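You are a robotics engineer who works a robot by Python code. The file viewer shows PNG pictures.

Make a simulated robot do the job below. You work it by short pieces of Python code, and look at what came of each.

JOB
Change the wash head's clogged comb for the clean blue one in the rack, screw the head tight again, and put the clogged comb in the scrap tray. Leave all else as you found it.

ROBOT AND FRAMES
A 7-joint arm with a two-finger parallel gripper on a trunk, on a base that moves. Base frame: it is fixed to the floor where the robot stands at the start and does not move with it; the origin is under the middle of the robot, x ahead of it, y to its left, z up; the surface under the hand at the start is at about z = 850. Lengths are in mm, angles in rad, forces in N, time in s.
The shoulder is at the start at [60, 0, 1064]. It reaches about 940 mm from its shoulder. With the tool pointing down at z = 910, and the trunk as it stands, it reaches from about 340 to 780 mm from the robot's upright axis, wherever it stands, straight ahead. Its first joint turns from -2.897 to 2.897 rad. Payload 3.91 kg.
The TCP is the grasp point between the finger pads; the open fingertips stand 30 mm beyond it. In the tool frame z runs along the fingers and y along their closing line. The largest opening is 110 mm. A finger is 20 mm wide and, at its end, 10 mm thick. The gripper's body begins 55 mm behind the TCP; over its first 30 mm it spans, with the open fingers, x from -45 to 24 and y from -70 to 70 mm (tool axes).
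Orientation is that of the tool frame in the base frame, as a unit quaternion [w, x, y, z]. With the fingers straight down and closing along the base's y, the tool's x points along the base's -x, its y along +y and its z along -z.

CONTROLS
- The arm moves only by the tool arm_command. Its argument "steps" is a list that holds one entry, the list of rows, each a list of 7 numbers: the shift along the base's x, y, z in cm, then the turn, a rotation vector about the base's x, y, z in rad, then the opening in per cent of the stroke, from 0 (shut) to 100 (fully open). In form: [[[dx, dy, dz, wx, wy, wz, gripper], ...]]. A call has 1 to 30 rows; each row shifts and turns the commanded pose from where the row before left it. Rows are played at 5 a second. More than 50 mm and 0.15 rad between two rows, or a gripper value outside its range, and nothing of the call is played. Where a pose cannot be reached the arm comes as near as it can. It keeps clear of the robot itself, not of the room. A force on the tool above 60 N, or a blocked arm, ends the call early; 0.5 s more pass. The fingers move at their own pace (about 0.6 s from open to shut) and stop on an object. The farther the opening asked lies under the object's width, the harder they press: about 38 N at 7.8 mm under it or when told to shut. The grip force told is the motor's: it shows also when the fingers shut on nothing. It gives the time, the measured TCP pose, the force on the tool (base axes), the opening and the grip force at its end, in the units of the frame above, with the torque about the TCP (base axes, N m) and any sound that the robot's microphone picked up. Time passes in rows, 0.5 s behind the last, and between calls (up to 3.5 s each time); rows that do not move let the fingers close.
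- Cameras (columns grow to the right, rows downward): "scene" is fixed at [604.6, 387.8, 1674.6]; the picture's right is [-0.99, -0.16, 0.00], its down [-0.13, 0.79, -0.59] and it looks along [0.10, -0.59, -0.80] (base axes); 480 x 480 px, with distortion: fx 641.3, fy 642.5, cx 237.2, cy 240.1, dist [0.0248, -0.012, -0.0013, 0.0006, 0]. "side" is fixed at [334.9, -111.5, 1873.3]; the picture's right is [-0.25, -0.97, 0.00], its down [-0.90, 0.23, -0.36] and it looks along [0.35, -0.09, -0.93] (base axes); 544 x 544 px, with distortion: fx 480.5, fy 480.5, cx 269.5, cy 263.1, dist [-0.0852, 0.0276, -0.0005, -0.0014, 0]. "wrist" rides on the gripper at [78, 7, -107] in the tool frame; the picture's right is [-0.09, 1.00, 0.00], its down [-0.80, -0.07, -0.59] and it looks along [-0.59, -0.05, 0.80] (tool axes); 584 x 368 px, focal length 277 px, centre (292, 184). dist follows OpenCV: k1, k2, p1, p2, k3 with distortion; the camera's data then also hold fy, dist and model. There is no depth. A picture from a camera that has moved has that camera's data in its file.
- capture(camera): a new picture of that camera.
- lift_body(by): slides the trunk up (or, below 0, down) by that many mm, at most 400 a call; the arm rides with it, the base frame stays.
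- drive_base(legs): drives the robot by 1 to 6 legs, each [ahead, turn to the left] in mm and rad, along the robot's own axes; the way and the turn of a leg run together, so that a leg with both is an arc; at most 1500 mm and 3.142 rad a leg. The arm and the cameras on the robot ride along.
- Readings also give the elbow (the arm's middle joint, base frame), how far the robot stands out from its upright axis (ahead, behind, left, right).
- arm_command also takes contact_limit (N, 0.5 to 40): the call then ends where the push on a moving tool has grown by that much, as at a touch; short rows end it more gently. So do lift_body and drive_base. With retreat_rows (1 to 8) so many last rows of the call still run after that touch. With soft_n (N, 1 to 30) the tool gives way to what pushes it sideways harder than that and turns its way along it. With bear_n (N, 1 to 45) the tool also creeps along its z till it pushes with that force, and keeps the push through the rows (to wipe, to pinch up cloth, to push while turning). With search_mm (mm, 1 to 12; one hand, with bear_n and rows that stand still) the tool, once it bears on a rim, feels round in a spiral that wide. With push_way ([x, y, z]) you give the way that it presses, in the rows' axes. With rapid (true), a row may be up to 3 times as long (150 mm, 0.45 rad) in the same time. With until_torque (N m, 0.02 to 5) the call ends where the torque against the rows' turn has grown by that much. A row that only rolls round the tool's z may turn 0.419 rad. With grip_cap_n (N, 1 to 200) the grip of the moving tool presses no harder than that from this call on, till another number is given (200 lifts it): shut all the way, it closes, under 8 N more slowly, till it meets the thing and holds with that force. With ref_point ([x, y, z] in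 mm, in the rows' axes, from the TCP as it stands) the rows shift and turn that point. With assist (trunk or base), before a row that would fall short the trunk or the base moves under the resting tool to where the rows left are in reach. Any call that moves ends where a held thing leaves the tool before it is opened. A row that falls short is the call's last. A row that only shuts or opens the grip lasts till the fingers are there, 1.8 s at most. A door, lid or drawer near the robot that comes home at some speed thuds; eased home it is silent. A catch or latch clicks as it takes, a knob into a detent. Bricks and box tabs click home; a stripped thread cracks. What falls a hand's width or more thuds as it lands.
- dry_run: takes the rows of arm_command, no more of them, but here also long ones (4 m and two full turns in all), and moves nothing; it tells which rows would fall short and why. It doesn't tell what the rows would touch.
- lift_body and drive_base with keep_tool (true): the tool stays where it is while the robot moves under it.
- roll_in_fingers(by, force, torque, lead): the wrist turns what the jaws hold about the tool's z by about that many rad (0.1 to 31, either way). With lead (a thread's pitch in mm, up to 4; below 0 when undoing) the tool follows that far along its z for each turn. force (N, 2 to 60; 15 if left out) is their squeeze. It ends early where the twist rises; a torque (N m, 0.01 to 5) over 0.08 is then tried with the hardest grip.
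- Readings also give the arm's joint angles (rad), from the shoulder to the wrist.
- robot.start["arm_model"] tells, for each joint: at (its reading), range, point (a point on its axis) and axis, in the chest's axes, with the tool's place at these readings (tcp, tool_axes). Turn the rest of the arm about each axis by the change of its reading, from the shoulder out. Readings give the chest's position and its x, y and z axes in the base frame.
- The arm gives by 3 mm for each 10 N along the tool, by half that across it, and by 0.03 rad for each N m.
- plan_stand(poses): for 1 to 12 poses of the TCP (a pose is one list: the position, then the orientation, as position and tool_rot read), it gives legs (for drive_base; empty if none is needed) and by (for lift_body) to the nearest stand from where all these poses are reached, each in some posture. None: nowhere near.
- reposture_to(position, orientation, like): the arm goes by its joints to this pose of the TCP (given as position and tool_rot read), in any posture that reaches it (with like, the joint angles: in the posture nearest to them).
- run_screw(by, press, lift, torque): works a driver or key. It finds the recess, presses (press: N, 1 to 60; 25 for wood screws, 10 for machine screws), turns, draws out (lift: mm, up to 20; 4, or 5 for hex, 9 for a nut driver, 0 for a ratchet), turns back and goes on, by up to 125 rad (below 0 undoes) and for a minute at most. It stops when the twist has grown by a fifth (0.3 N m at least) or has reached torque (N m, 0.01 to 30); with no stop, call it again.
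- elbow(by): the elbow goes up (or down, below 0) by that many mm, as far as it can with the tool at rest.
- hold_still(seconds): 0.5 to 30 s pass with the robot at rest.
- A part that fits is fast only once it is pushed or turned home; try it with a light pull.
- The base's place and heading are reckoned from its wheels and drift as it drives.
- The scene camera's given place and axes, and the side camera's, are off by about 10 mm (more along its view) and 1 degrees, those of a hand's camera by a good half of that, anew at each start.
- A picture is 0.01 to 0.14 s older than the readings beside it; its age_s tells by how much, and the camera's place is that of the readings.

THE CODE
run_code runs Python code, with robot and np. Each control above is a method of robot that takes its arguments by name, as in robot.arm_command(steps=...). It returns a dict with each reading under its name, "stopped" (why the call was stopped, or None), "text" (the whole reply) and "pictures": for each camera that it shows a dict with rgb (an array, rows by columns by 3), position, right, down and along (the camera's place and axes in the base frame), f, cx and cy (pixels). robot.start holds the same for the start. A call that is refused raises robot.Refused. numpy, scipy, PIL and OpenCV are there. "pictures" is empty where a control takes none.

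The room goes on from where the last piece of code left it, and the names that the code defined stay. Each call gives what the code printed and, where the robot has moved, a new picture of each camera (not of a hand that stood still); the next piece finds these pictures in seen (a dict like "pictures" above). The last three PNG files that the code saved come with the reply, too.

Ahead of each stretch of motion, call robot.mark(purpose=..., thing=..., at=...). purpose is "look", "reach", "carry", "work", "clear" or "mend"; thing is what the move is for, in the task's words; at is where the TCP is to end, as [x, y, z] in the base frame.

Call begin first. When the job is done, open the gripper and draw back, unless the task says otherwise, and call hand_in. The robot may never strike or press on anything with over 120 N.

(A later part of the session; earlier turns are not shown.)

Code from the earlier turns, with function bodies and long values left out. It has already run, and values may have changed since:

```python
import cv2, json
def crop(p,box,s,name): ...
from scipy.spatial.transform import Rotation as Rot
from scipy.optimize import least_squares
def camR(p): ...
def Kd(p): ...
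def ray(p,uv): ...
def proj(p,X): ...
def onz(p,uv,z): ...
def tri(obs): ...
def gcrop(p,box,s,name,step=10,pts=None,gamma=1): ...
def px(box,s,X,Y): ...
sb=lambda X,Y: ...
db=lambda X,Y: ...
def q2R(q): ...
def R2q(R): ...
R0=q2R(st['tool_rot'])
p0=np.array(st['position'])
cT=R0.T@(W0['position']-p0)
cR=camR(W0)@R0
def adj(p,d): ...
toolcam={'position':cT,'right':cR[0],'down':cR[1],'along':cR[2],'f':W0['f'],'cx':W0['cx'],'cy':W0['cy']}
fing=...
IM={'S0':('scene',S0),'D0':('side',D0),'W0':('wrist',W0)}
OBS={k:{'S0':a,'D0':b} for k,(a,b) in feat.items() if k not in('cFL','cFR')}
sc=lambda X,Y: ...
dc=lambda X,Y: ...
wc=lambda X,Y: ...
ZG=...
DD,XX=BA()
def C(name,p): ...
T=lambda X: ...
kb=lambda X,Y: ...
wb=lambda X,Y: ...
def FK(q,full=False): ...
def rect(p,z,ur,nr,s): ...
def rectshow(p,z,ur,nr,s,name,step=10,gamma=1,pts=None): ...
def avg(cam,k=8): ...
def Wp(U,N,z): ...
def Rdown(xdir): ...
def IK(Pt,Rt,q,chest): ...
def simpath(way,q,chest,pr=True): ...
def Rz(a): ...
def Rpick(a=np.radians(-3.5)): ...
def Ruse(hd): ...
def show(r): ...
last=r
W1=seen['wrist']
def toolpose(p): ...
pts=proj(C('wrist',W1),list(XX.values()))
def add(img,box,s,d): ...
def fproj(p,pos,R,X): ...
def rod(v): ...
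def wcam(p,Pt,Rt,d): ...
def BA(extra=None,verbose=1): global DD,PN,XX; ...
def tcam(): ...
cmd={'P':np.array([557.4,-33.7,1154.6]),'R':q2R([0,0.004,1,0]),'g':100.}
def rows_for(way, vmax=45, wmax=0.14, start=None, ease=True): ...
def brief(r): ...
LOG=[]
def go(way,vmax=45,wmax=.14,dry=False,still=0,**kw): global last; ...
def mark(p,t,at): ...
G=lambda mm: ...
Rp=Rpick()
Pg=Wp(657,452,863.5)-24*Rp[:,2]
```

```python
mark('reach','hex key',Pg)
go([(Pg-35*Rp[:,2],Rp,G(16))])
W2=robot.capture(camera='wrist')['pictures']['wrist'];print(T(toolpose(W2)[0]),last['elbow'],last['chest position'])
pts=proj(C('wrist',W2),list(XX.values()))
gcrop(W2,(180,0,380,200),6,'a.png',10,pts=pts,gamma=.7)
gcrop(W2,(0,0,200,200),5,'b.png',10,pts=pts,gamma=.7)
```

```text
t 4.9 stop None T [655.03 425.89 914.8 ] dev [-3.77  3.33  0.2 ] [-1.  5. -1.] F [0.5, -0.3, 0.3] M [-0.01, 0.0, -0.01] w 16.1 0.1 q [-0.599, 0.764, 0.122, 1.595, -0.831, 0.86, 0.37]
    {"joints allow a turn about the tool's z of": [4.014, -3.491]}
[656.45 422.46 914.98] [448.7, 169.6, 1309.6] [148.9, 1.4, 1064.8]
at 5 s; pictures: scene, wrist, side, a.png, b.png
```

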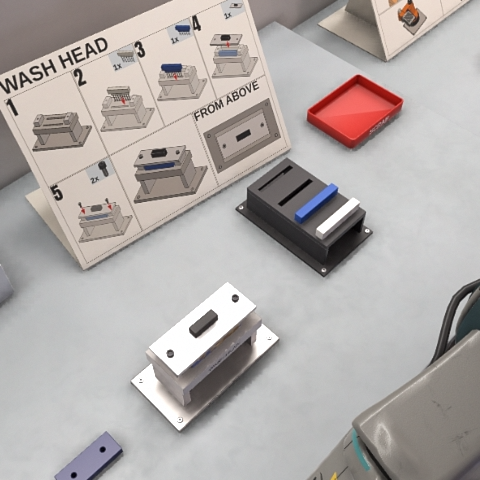

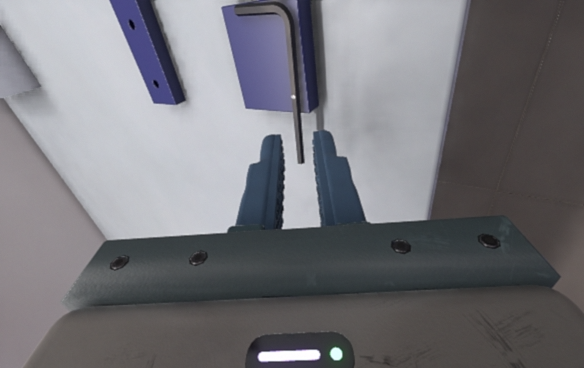

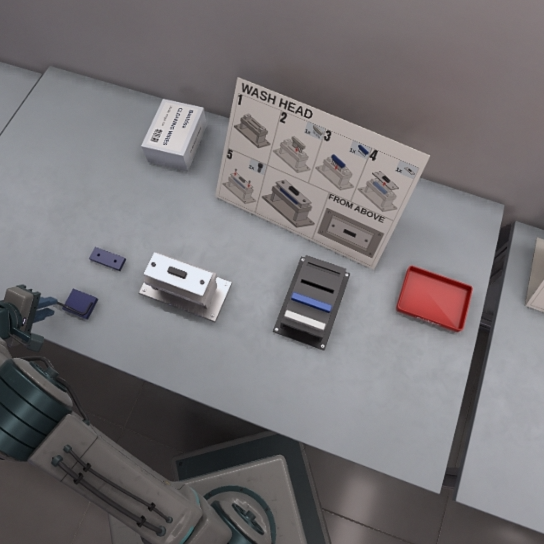

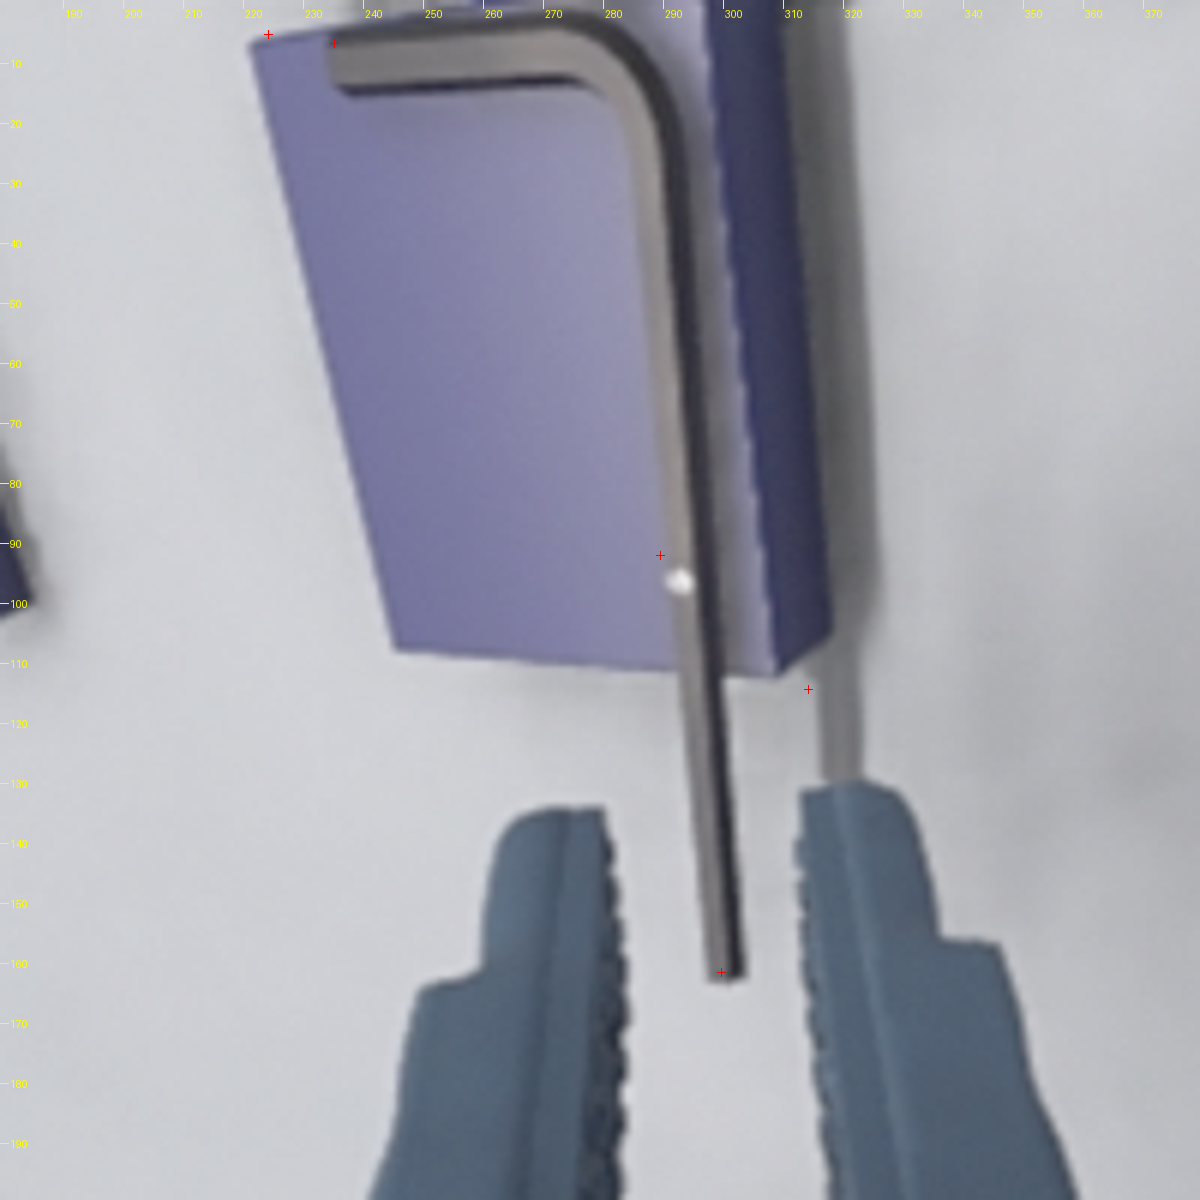

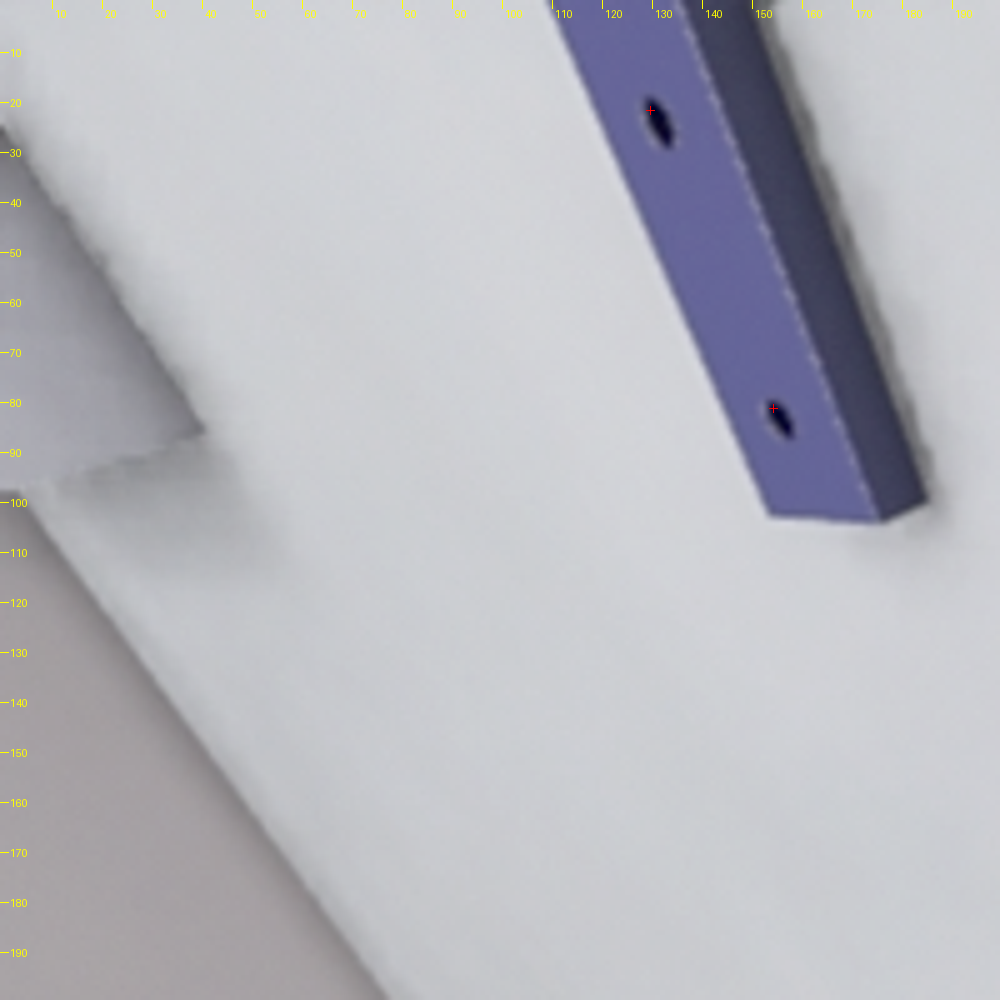

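```python
W2b=seen['wrist'];print(T(toolpose(W2b)[0]),Rot.from_matrix(toolpose(W2b)[1]@Rp.T).as_rotvec()*1000,Rot.from_matrix(toolpose(W2)[1]@Rp.T).as_rotvec()*1000)
g=lambda p:cv2.cvtColor(p['rgb'],cv2.COLOR_RGB2GRAY).astype(np.float32)
print(cv2.phaseCorrelate(g(W2)[0:125,100:340],g(W2b)[0:125,100:340]))
r=robot.hold_still(seconds=0.5);brief(r);print(r['text'])
def fkw(r):
    P_,R_=FK(r['joint angles']);A=np.array(r['chest axes']).T
    return A@P_+np.array(r['chest position']),A@R_
print(T(fkw(r)[0]),T(fkw(last)[0]))
W2c=robot.capture(camera='wrist')['pictures']['wrist'];print(T(toolpose(W2c)[0]))
print(cv2.phaseCorrelate(g(W2c)[0:125,100:340],g(W2b)[0:125,100:340]))
pts=proj(C('wrist',W2c),list(XX.values()))
gcrop(W2c,(110,0,350,180),6,'a.png',10,pts=pts,gamma=.7)
gcrop(seen['side'],(0,270,110,350),10,'b.png',10,gamma=.7)
```

```text
[656.45 422.46 914.98] [-1.37  4.59 -3.04] [-1.37  4.59 -3.04]
((0.009713402422292461, 0.5079921032246801), 0.9812120435078939)
t 5.4 stop None T [655.01 426.03 914.9 ] dev [-3.8   3.47  0.3 ] [-1.  5. -1.] F [-0.5, 0.2, 0.1] M [0.02, -0.03, -0.02] w 16.1 0.1 q [-0.599, 0.764, 0.122, 1.595, -0.831, 0.86, 0.37]
    {'mean force': [-0.15, 0.14, 0.23]}
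time_s: 5.4
position: [727.3, 285.6, 914.9]
tool_rot: [0.109, -0.416, 0.872, -0.233]
ft_force: [-0.5, 0.2, 0.1]
mean force: [-0.15, 0.14, 0.23]
wrist_torque: [0.02, -0.03, -0.02]
gripper_width: 16.1
grasp_force: 0.1
joint angles: [-0.599, 0.764, 0.122, 1.595, -0.831, 0.86, 0.37]
elbow: [448.7, 169.6, 1309.6]
trunk travel left (down, up): [-509.0, 101.0]
robot x, y, heading: [148.6, -1.0, -0.006]
stands out: [608.0, 250.0, 413.0, 258.0]
chest position: [148.9, 1.4, 1064.8]
chest axes: [[1.0, -0.0078, -0.0001], [0.0078, 1.0, -0.0002], [0.0001, 0.0002, 1.0]]
[657.43 424.93 915.8 ] [657.43 424.93 915.8 ]
[656.37 422.53 915.08]
((-0.20135851770413637, 0.3629689511166134), 0.982351594543457)
at 5 s; pictures: scene, wrist, side, a.png, b.png
```

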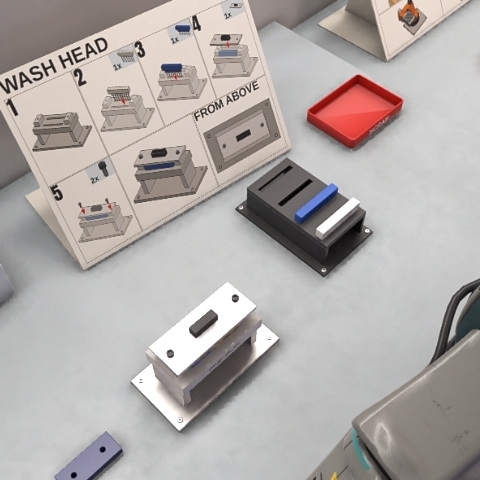

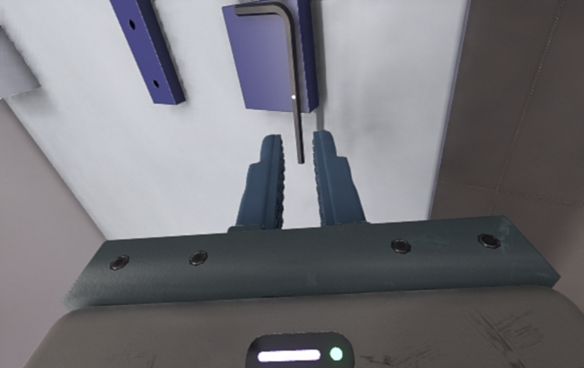

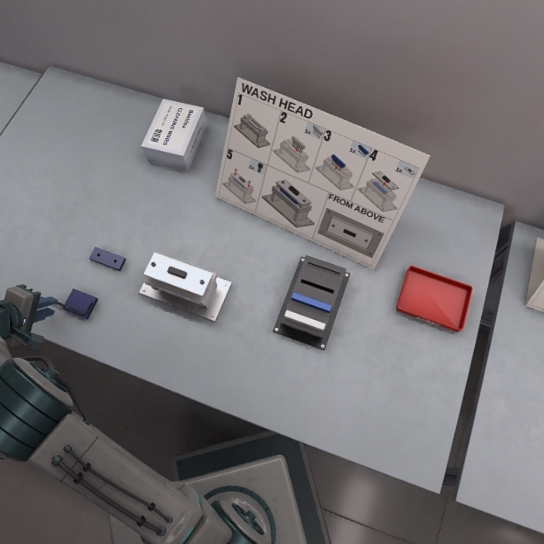

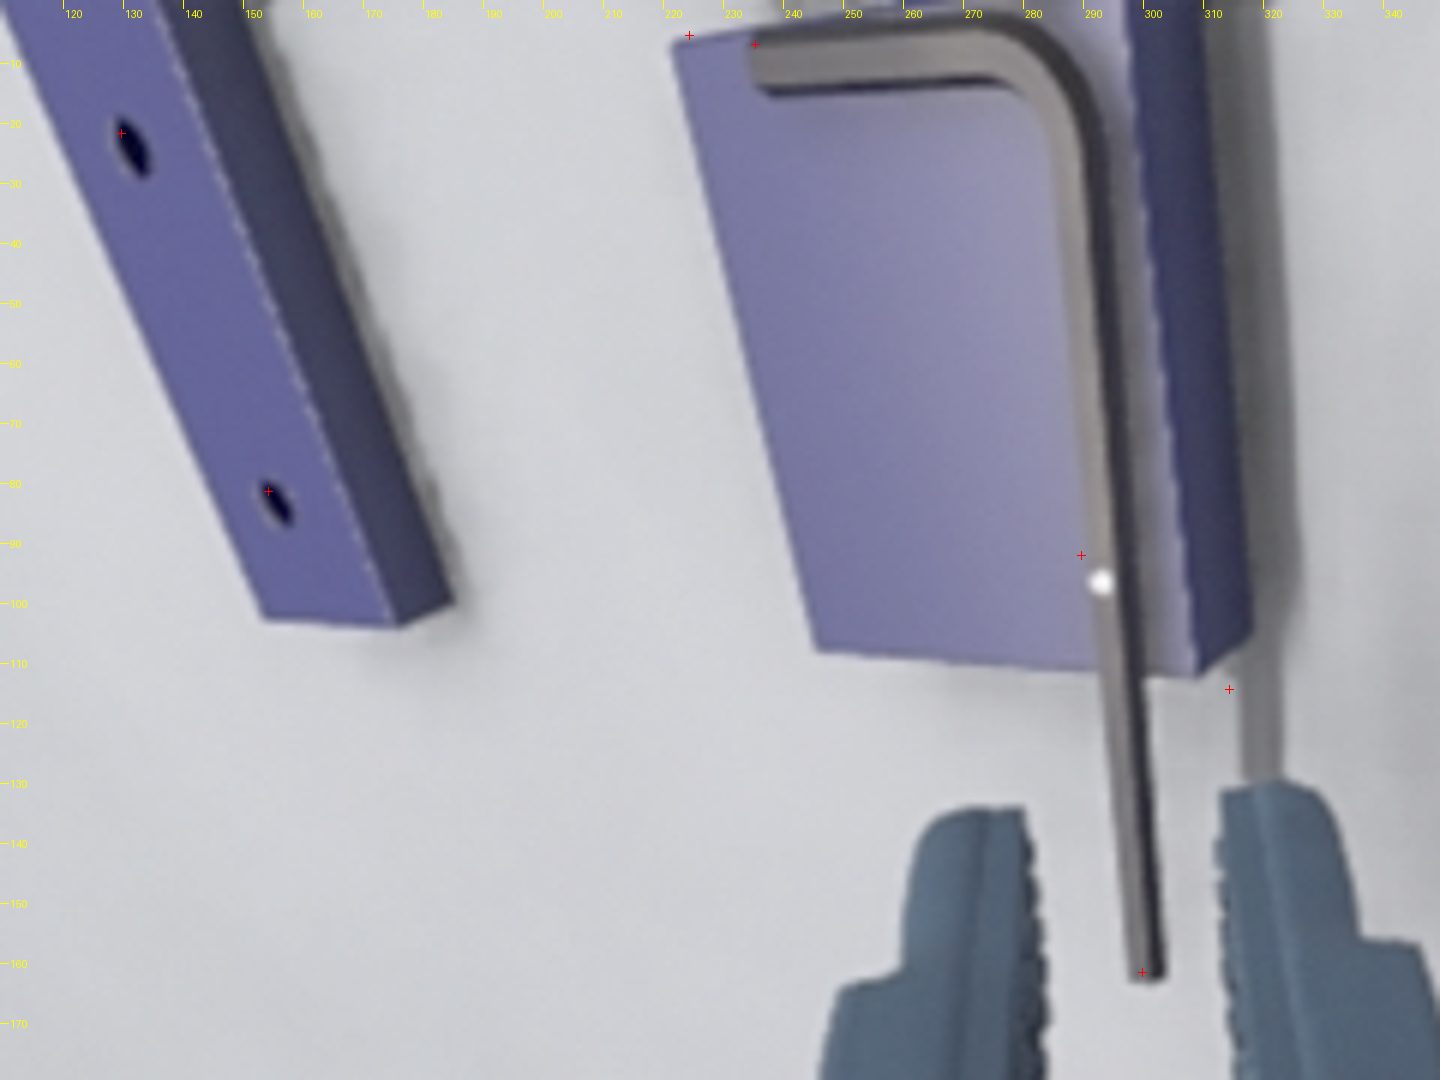

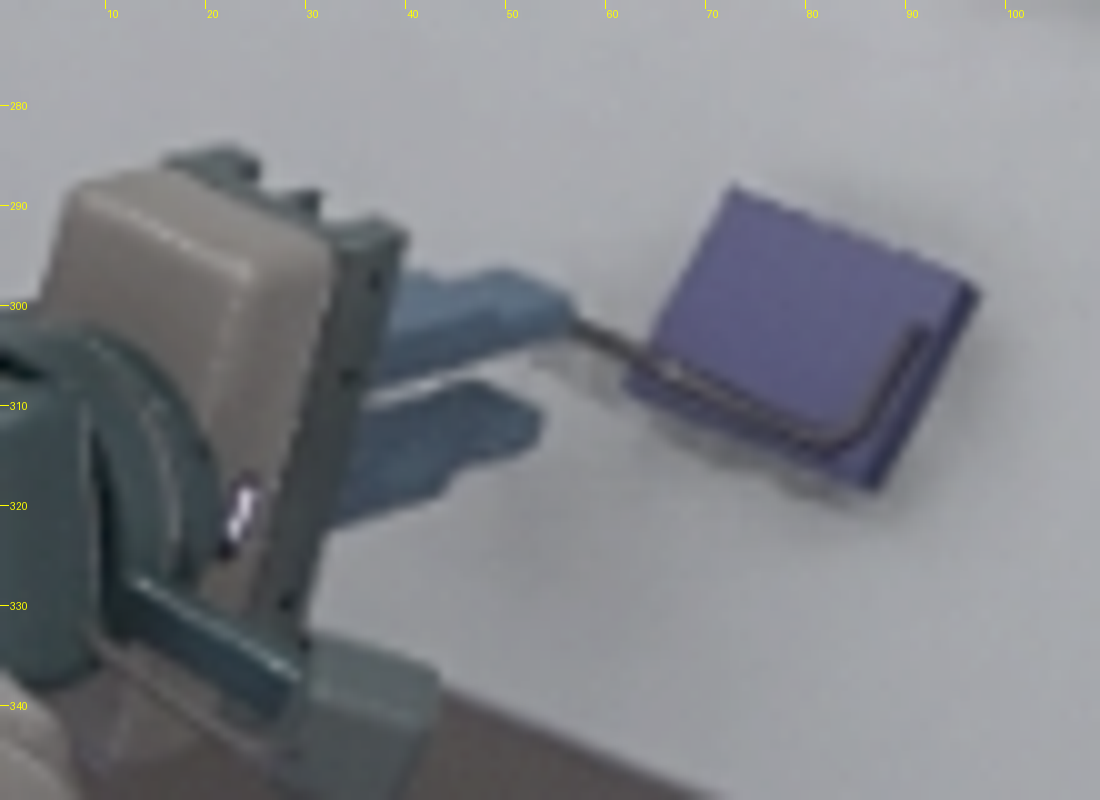

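```python
IM['W2']=('wrist',W2c)
RD={'W0':(p0,R0),'W1':(np.array([557.4,-33.7,1154.1]),q2R([0,.005,1,-.001])),'W2':(np.array(r['position']),q2R(r['tool_rot']))}
OBS['kFLb']={'D0':px((0,270),10,622,386),'W1':OBS['kFLb']['W1']};XX.pop('kFLb')
add('W2',(110,0),6,{'holeR':(133,147),'holeL':(277,503),'kBRt':(671,45),'kTip':(757,62),'kSpot':(1101,582),'kEnd':(1148,980),'kFLb':(1254,634),'kBLt':(816,650),'hBLt':(263,619),'hFLt':(398,628),'hFLb':(456,602)})
add('D0',(0,270),10,{'kBLt':(733,183),'kBRt':(963,279),'kTip':(922,322)})
add('D0',(30,220),5,{'hBLt':(328,133),'hFLt':(295,191)})
add('S0',(40,260),4,{'hBLt':(58,868)})
add('W1',(240,85),6,{'hBLt':(1052,759)})
OBS['kFLb'].pop('W1');OBS['kFLb'].pop('D0')
fing=[([10,-55.8,30],fing[0][1]),([-10,-55.8,30],fing[1][1]),([10,55.8,30],fing[2][1]),([-10,55.8,30],fing[3][1]),([10,-8.85,30],px((180,0),6,604,807)),([10,8.85,30],px((180,0),6,801,790))]
import inspect
SIGP=np.array([1.5,1.5,1.,.002,.002,.002])
def BA(extra=None,verbose=1):
    global DD,XX,PN,TP
    names=[k for k in OBS if len(OBS[k])>1]
    X0=np.array([XX[k] if k in XX else tri([(C(*IM[i]),uv) for i,uv in OBS[k].items()])[0] for k in names])
    wi=[i for i in IM if IM[i][0]=='wrist'];tp={i:(RD[i][0],toolpose(IM[i][1])[1]) for i in wi};Rs={i:camR(IM[i][1]) for i in IM}
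    k0=19+6*len(wi)
    idx={i:[j for j,k in enumerate(names) if i in OBS[k]] for i in IM}
    uvs={i:np.array([OBS[names[j]][i] for j in idx[i]]) for i in IM}
    zg=[[names.index(k) for k in g if k in names] for g in ZG]
    def camof(i,x):
        t,p=IM[i]
        if t=='wrist':
            e=x[19+6*wi.index(i):][:6];d=x[12:18];Pt=tp[i][0]+e[:3];Rt=rod(e[3:])@tp[i][1]
            return Pt+Rt@(cT+cR.T@d[:3]),rod(d[3:])@cR@Rt.T
        d=x[0:6] if t=='scene' else x[6:12]
        return p['position']+Rs[i].T@d[:3],rod(d[3:])@Rs[i]
    def fres(x):
        F=np.array([f[0] for f in fing],float);F[:,0]*=1+x[18]/10
        return fproj(toolcam,cT+cR.T@x[12:15],rod(x[15:18])@cR,F)-np.array([f[1] for f in fing])
    def res(x):
        X=x[k0:].reshape(-1,3);sg=np.array([8,8,14,.012,.012,.012])
        r=[x[:6]/sg,x[6:12]/sg,x[12:18]/(sg*.55),x[18:19]]
        for j,i in enumerate(wi): r.append(x[19+6*j:25+6*j]/(np.array([3,3,1,.002,.002,.006]) if i=='W0' else SIGP))
        for i in IM:
            if idx[i]: r.append(((fproj(IM[i][1],*camof(i,x),X[idx[i]])-uvs[i])/.35).ravel())
        r.append(fres(x).ravel()/.4)
        for g in zg:
            if g: r.append((X[g,2]-X[g,2].mean())/.3)
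        if extra: r.append(np.array(extra(dict(zip(names,X)))))
        return np.concatenate(r)
    x0=np.r_[DD['scene'],DD['side'],DD['wrist'],np.zeros(k0-18),X0.ravel()]
    s=least_squares(res,x0,x_scale='jac',loss='soft_l1',f_scale=2);x=s.x
    DD={'scene':x[0:6],'side':x[6:12],'wrist':x[12:18]};X=x[k0:].reshape(-1,3);XX=dict(zip(names,X));PN={i:x[19+6*j:25+6*j] for j,i in enumerate(wi)}
    TP={i:(tp[i][0]+PN[i][:3],rod(PN[i][3:])@tp[i][1]) for i in wi}
    print('cost',s.cost,'fw',x[18],fres(x).ravel())
    for k in DD: print(k,DD[k][:3],np.degrees(DD[k][3:]))
    for i in wi: print(i,T(PN[i][:3]),PN[i][3:]*1000)
    for i in IM:
        if idx[i]:
            e=fproj(IM[i][1],*camof(i,x),X[idx[i]])-uvs[i]
            bad=[(names[j],ee.round(1)) for j,ee in zip(idx[i],e) if np.abs(ee).max()>.8]
            if bad:print(i,'rms',e.std().round(2),bad)
    if verbose:
        for k in names: print(k,T(XX[k]),end='; ')
BA()
WC=lambda i:wcam(IM[i][1],*TP[i],DD['wrist'])
w=WC('W2');Pt,Rt=TP['W2'];print()
for k in('kEnd','kSpot','kTip','kBLt'):print(k,Rt.T@(XX[k]-Pt))
zb=XX['kBLt'][2]
f=lambda X,Y,z:T(onz(w,px((110,0),6,X,Y),z))
print('FLt',f(1198,678,zb),[f(1254,634,zb-h) for h in(10,12,14)])
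print('hFL',f(398,628,XX['holeL'][2]),[f(456,602,XX['holeL'][2]-h) for h in(8,10,12)])
rectshow(w,zb+2,(575,695),(430,510),10,'a.png',gamma=.7)
```

```text
cost 36.63718369172899 fw -0.7310837851154525 [ 0.09 -0.27 -0.1   0.34 -0.06  0.13  0.13 -0.23  0.29 -0.1  -0.4   0.1 ]
scene [-3.76  2.08 20.72] [-0.65 -0.11 -0.04]
side [ 1.87  3.31 -9.68] [-0.48 -0.02 -0.97]
wrist [-2.87  1.86 -1.18] [ 0.14  0.11 -0.12]
W0 [-0.63  2.03 -0.06] [ 0.7  -0.28 -2.85]
W1 [0.27 0.77 0.15] [-0.81  0.19  0.05]
W2 [-0.07 -1.33 -0.02] [ 0.28  0.19 -0.13]
screwL [461.5  589.46 949.98]; screwR [349.66 588.92 949.99]; covFL [472.97 562.94 946.09]; covFR [337.43 562.48 946.17]; covBL [473.46 616.02 946.14]; covBR [337.54 615.26 946.15]; holeR [583.54 590.32 860.24]; holeL [627.58 590.47 860.32]; bFL [489.53 550.75 857.  ]; bFR [321.71 549.8  857.  ]; bBR [321.49 628.41 856.99]; rFL [178.99 570.09 856.92]; rFR [ 73.46 569.69 856.97]; rBL [178.93 745.14 856.94]; whFR [ 83.47 588.01 919.1 ]; whBR [ 83.19 601.42 919.19]; whFL [169.4  588.52 919.03]; whBL [168.85 601.95 919.15]; blFR [ 83.55 630.08 919.02]; blBR [ 83.32 643.7  919.17]; blFL [169.15 630.5  919.06]; blBL [168.35 643.54 919.12]; trFL [-53.6  705.45 874.86]; trFR [-198.66  701.85  874.84]; trBR [-199.89  806.51  874.9 ]; trBL [-55.68 807.34 874.98]; shR [ 18.64 779.75 852.57]; shL [432.28 829.65 852.51]; kEnd [680.04 453.93 865.76]; kFRb [581.48 444.75 852.52]; kSpot [632.38 451.64 867.26]; kBRt [582.53 495.14 862.21]; kBRb [581.39 494.73 852.55]; kTip [584.97 482.08 865.75]; kBLt [643.94 496.6  861.15]; hBLt [644.99 605.69 860.16]; hFLt [645.22 575.11 859.84]; 
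kEnd [-27.11   0.47  56.23]
kSpot [20.6  -0.87 55.47]
kTip [ 65.95 -29.02  73.55]
kBLt [  6.15 -36.13  82.67]
FLt [644.38 445.29 861.15] [array([643.25, 443.47, 851.15]), array([644.03, 444.51, 849.15]), array([644.82, 445.54, 847.15])]
hFL [644.99 574.4  860.32] [array([643.89, 570.48, 852.32]), array([644.69, 573.16, 850.32]), array([645.48, 575.83, 848.32])]
at 5 s; pictures: a.png
```

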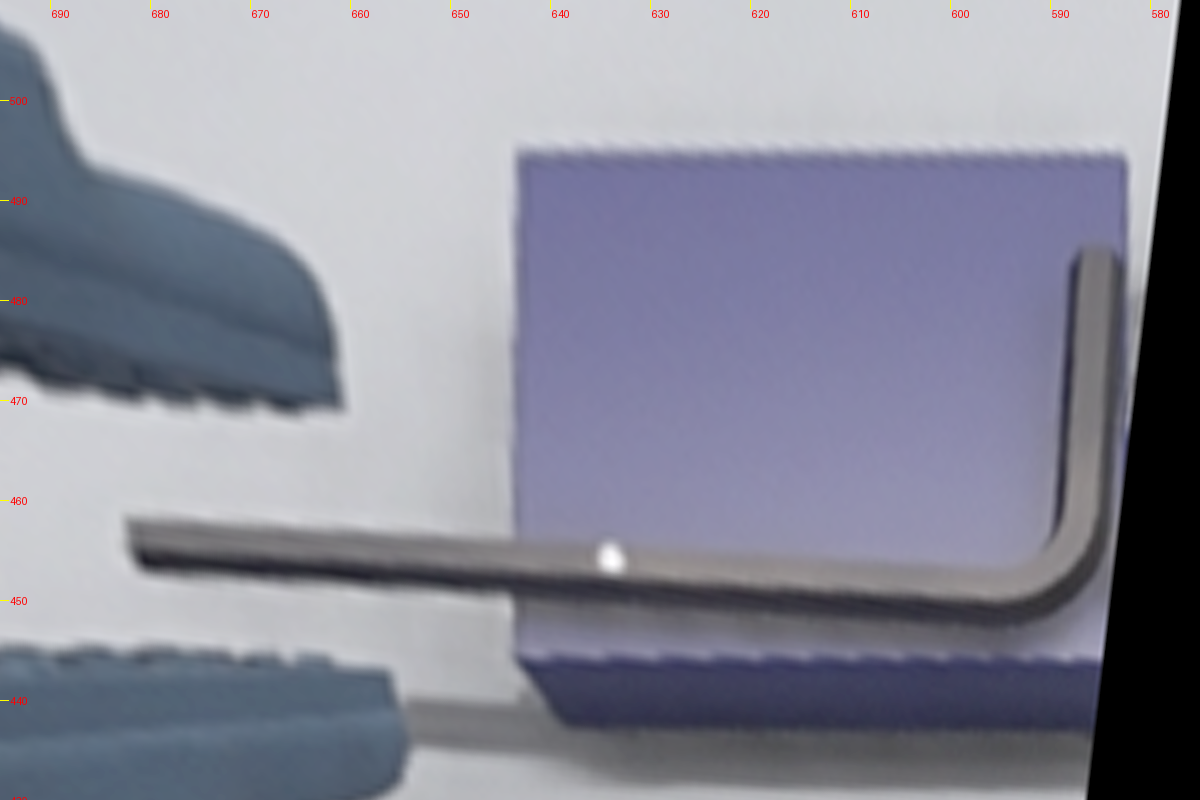

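```python
d=Rt@np.array([-2.6,0.5,34.5])
mark('reach','hex key',Pt+d)
r=go([(cmd['P']+Rt@np.array([-2.6,.5,20]),cmd['R'],G(9.5)),(cmd['P']+d,cmd['R'],G(9.5))],vmax=10,contact_limit=4)
W3=robot.capture(camera='wrist')['pictures']['wrist'];print(T(toolpose(W3)[0]));RD['W3']=(np.array(r['position']),q2R(r['tool_rot']))
gcrop(W3,(110,0,350,200),6,'a.png',10,gamma=.7)
```

```text
t 7.5 stop None T [660.65 440.31 884.9 ] dev [0.44 0.9  0.49] [-1.  5. -1.] F [-0.7, 0.4, 0.3] M [0.0, 0.01, -0.04] w 8.9 0.1 q [-0.592, 0.833, 0.101, 1.562, -0.852, 0.819, 0.38]
    {"joints allow a turn about the tool's z of": [3.84, -3.491]}
[661.18 440.74 885.11]
at 8 s; pictures: scene, wrist, side, a.png
```

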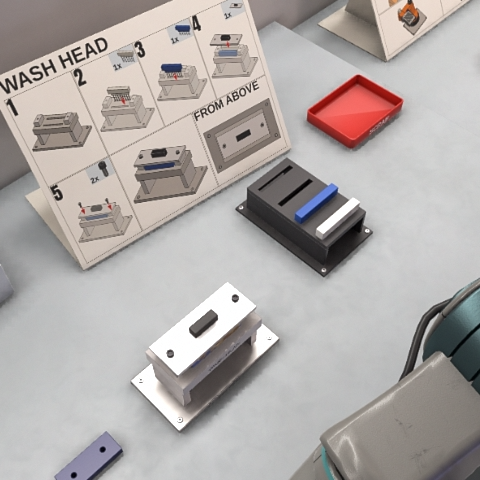

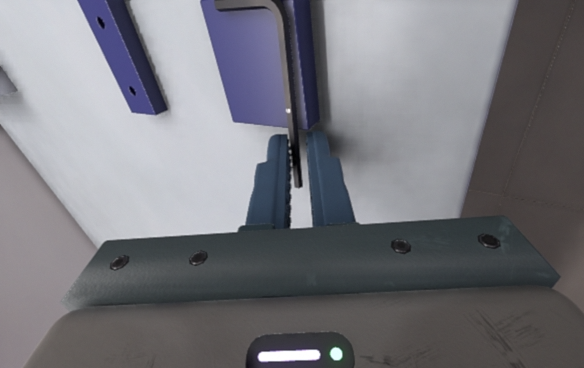

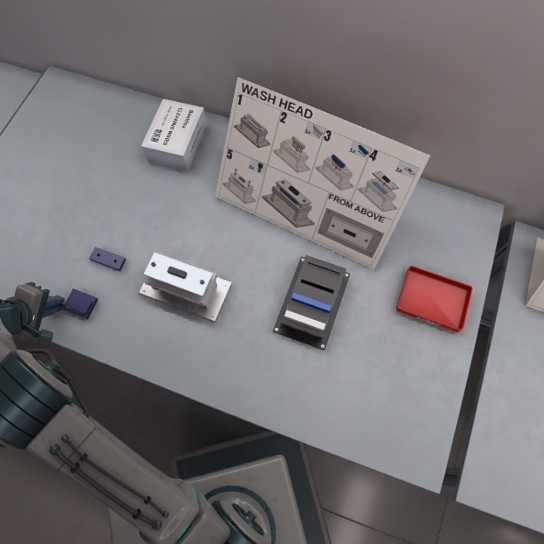

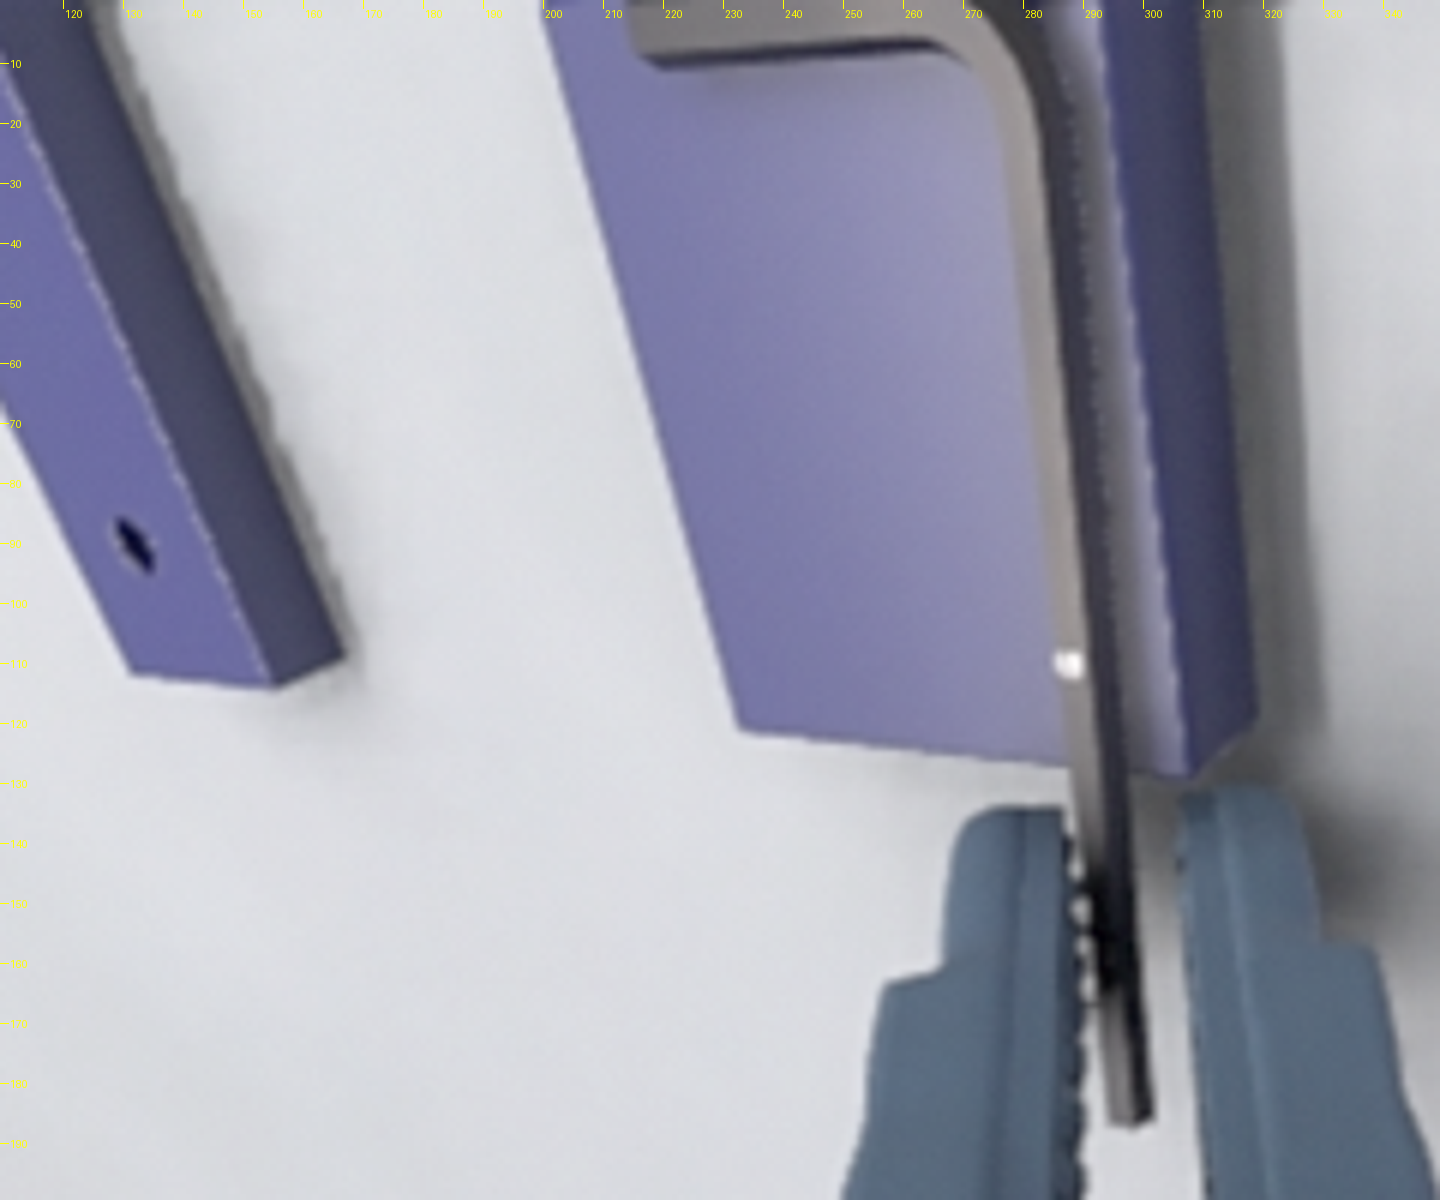

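```python
CH=np.array([148.6,-0.5,1064.2]);CA=Rz(-0.007)
def fk0(r):
    P_,R_=FK(r['joint angles']);return CA@P_+CH,CA@R_
for c,rr in LOG: print(T(fk0(rr)[0]-c['P']),Rot.from_matrix(fk0(rr)[1]@c['R'].T).as_rotvec()*1000,rr['chest position'],rr['chest axes'],rr['robot x, y, heading'])
IM['W3']=('wrist',W3)
add('W3',(110,0),6,{'holeL':(135,546),'kSpot':(1070,663),'kEnd':(1132,1122),'kFLb':(1258,716),'kBLt':(739,729),'hBLt':(131,674),'hFLt':(277,689),'hFLb':(347,655),'kFLt':(1190,778)})
add('W2',(110,0),6,{'kFLt':(1198,678)})
def blob(p,uv,r=6,dark=True):
    a=p['rgb'].astype(float).sum(2);x,y=int(round(uv[0])),int(round(uv[1]))
    y0=max(y-r,0);s=a[y0:y+r+1,x-r:x+r+1];bg=np.median(np.r_[s[0],s[-1],s[:,0],s[:,-1]])
    w=(bg-s) if dark else (s-bg);w=np.clip(w-.25*w.max(),0,.5*w.max())
    yy,xx=np.mgrid[y0:y+r+1,x-r:x+r+1];return (np.sum(w*xx)/w.sum(),np.sum(w*yy)/w.sum())
OBS['holeR']['W3']=blob(W3,(101,22),8);print(OBS['holeR']['W3'],blob(W3,OBS['holeL']['W3']),OBS['holeL']['W3'])
ZG=[['screwL','screwR'],['covFL','covFR','covBL','covBR'],['holeL','holeR','hBLt','hFLt'],['bFL','bFR','bBR','rFL','rFR','rBL'],['whFR','whBR','whFL','whBL','blFR','blBR','blFL','blBL'],['trFL','trFR','trBR','trBL'],['shR','shL'],['kFLb','hFLb','kFRb'],['kBLt','kFLt','kBRt'],['kEnd','kTip']]
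BA()
Pt,Rt=TP['W3'];print()
for k in('kEnd','kSpot','kTip','kBLt','kFLt','kFLb'):print(k,Rt.T@(XX[k]-Pt))
print(T(TP['W2'][0]-LOG[0][0]['P']),T(TP['W3'][0]-LOG[1][0]['P']))
```

```text
[-2.83  2.77  0.72] [-0.98  2.7  -1.58] [148.9, 1.4, 1064.8] [[1.0, -0.0078, -0.0001], [0.0078, 1.0, -0.0002], [0.0001, 0.0002, 1.0]] [148.6, -1.0, -0.006]
[-0.12  0.72  0.15] [-3.15  3.62 -0.47] [148.9, 1.4, 1064.8] [[1.0, -0.0078, 0.0], [0.0078, 1.0, -0.0002], [0.0, 0.0002, 1.0]] [148.6, -1.0, -0.006]
(np.float64(100.72557073263923), np.float64(22.29496609036202)) (np.float64(132.16703906310192), np.float64(90.36096771708144)) (132.0, 90.5)
cost 38.15369102459124 fw -0.7256803181720329 [ 0.08 -0.26 -0.1   0.35 -0.06  0.12  0.11 -0.24  0.3  -0.09 -0.39  0.1 ]
scene [-3.9   2.08 20.05] [-0.64 -0.08 -0.05]
side [ 2.6   3.14 -9.89] [-0.5   0.04 -0.96]
wrist [-2.95  1.7  -1.21] [ 0.2   0.09 -0.13]
W0 [-0.4   2.06 -0.03] [ 0.74 -0.34 -2.56]
W1 [0.57 0.75 0.25] [-0.97  0.09  0.33]
W2 [ 0.54 -1.24  0.3 ] [ 0.08 -0.27  0.05]
W3 [-0.88 -0.07 -0.47] [ 0.42  0.56 -0.5 ]
screwL [462.14 589.66 950.1 ]; screwR [350.22 589.13 950.1 ]; covFL [473.6  563.13 946.21]; covFR [337.97 562.67 946.27]; covBL [474.12 616.24 946.26]; covBR [338.11 615.49 946.26]; holeR [584.34 590.47 860.52]; holeL [628.36 590.64 860.68]; bFL [490.24 550.94 857.16]; bFR [322.32 550.   857.16]; bBR [322.13 628.66 857.15]; rFL [179.57 570.3  857.07]; rFR [ 74.07 569.92 857.12]; rBL [179.57 745.42 857.1 ]; whFR [ 83.99 588.25 919.15]; whBR [ 83.72 601.67 919.24]; whFL [169.92 588.76 919.09]; whBL [169.36 602.2  919.2 ]; blFR [ 84.08 630.34 919.08]; blBR [ 83.85 643.96 919.23]; blFL [169.67 630.76 919.12]; blBL [168.88 643.8  919.18]; trFL [-52.95 705.68 875.05]; trFR [-197.96  702.07  875.04]; trBR [-199.15  806.72  875.1 ]; trBL [-55.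   807.57 875.18]; shR [ 19.36 779.93 852.86]; shL [433.03 829.88 852.8 ]; kEnd [680.66 453.99 866.13]; kFRb [584.69 445.17 848.91]; kFLb [644.84 444.91 848.89]; kSpot [632.96 451.73 867.62]; kBRt [583.22 495.32 862.45]; kBRb [581.56 494.58 853.68]; kTip [585.63 482.15 866.13]; kBLt [644.28 496.02 862.36]; hBLt [645.73 605.82 860.61]; hFLt [645.87 574.75 860.52]; hFLb [646.06 575.63 848.9 ]; kFLt [644.7  444.87 862.42]; 
kEnd [-21.77  -1.59  21.99]
kSpot [25.97 -3.03 21.2 ]
kTip [ 71.22 -31.21  39.27]
kBLt [ 11.79 -38.06  47.45]
kFLt [14.7   6.15 21.89]
kFLb [14.53 12.88 33.62]
[-3.26  2.24  0.61] [-0.43  0.83  0.02]
at 8 s; pictures: none, as the robot has not moved
```

```python
def play(rows,**kw):
    global last
    r=robot.arm_command(steps=[rows],**kw);last=r
    if r['stopped']: cmd.update(P=np.array(r['position']),R=q2R(r['tool_rot']))
    else:
        for w in rows: cmd.update(P=cmd['P']+10*np.array(w[:3]),R=rod(w[3:6])@cmd['R'],g=w[6])
    LOG.append((dict(cmd),r));brief(r);return r
def Z(g): return [0,0,0,0,0,0,float(g)]
def snap(name):
    p=robot.capture(camera='wrist')['pictures']['wrist']
    a=np.array(last['position']);b=fk0(last)[0];c=toolpose(p)[0]
    print(name,'read',T(a-cmd['P']),'fk',T(b-cmd['P']),'cam',T(c-cmd['P']))
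    RD[name]=((a+b)/2,Rot.from_matrix([q2R(last['tool_rot']),fk0(last)[1],toolpose(p)[1]]).mean().as_matrix());PIC[name]=p;return p
PIC={}
d=Rt@np.array([2.7,-1.6,.3])
mark('reach','hex key',Pt+d)
r=play(rows_for([(cmd['P']+d,cmd['R'],cmd['g'])])+[Z(cmd['g']),Z(0)])
KEYPOSE=dict(cmd)
W4=snap('W4')
gcrop(W4,(110,0,350,200),6,'a.png',10,gamma=.7)
```

```text
t 8.5 stop None T [657.55 441.29 884.4 ] dev [ 0.13  0.53 -0.55] [-1.  5. -1.] F [0.9, -0.2, 0.3] M [-0.05, -0.01, 0.02] w 4.1 38.0 q [-0.588, 0.829, 0.099, 1.571, -0.855, 0.812, 0.382]
    {'mean force': [0.01, 0.16, -0.2], "joints allow a turn about the tool's z of": [3.84, -3.491]}
W4 read [ 0.13  0.53 -0.55] fk [-0.09  1.49 -0.57] cam [ 0.72  0.78 -0.06]
at 9 s; pictures: scene, wrist, side, a.png
```

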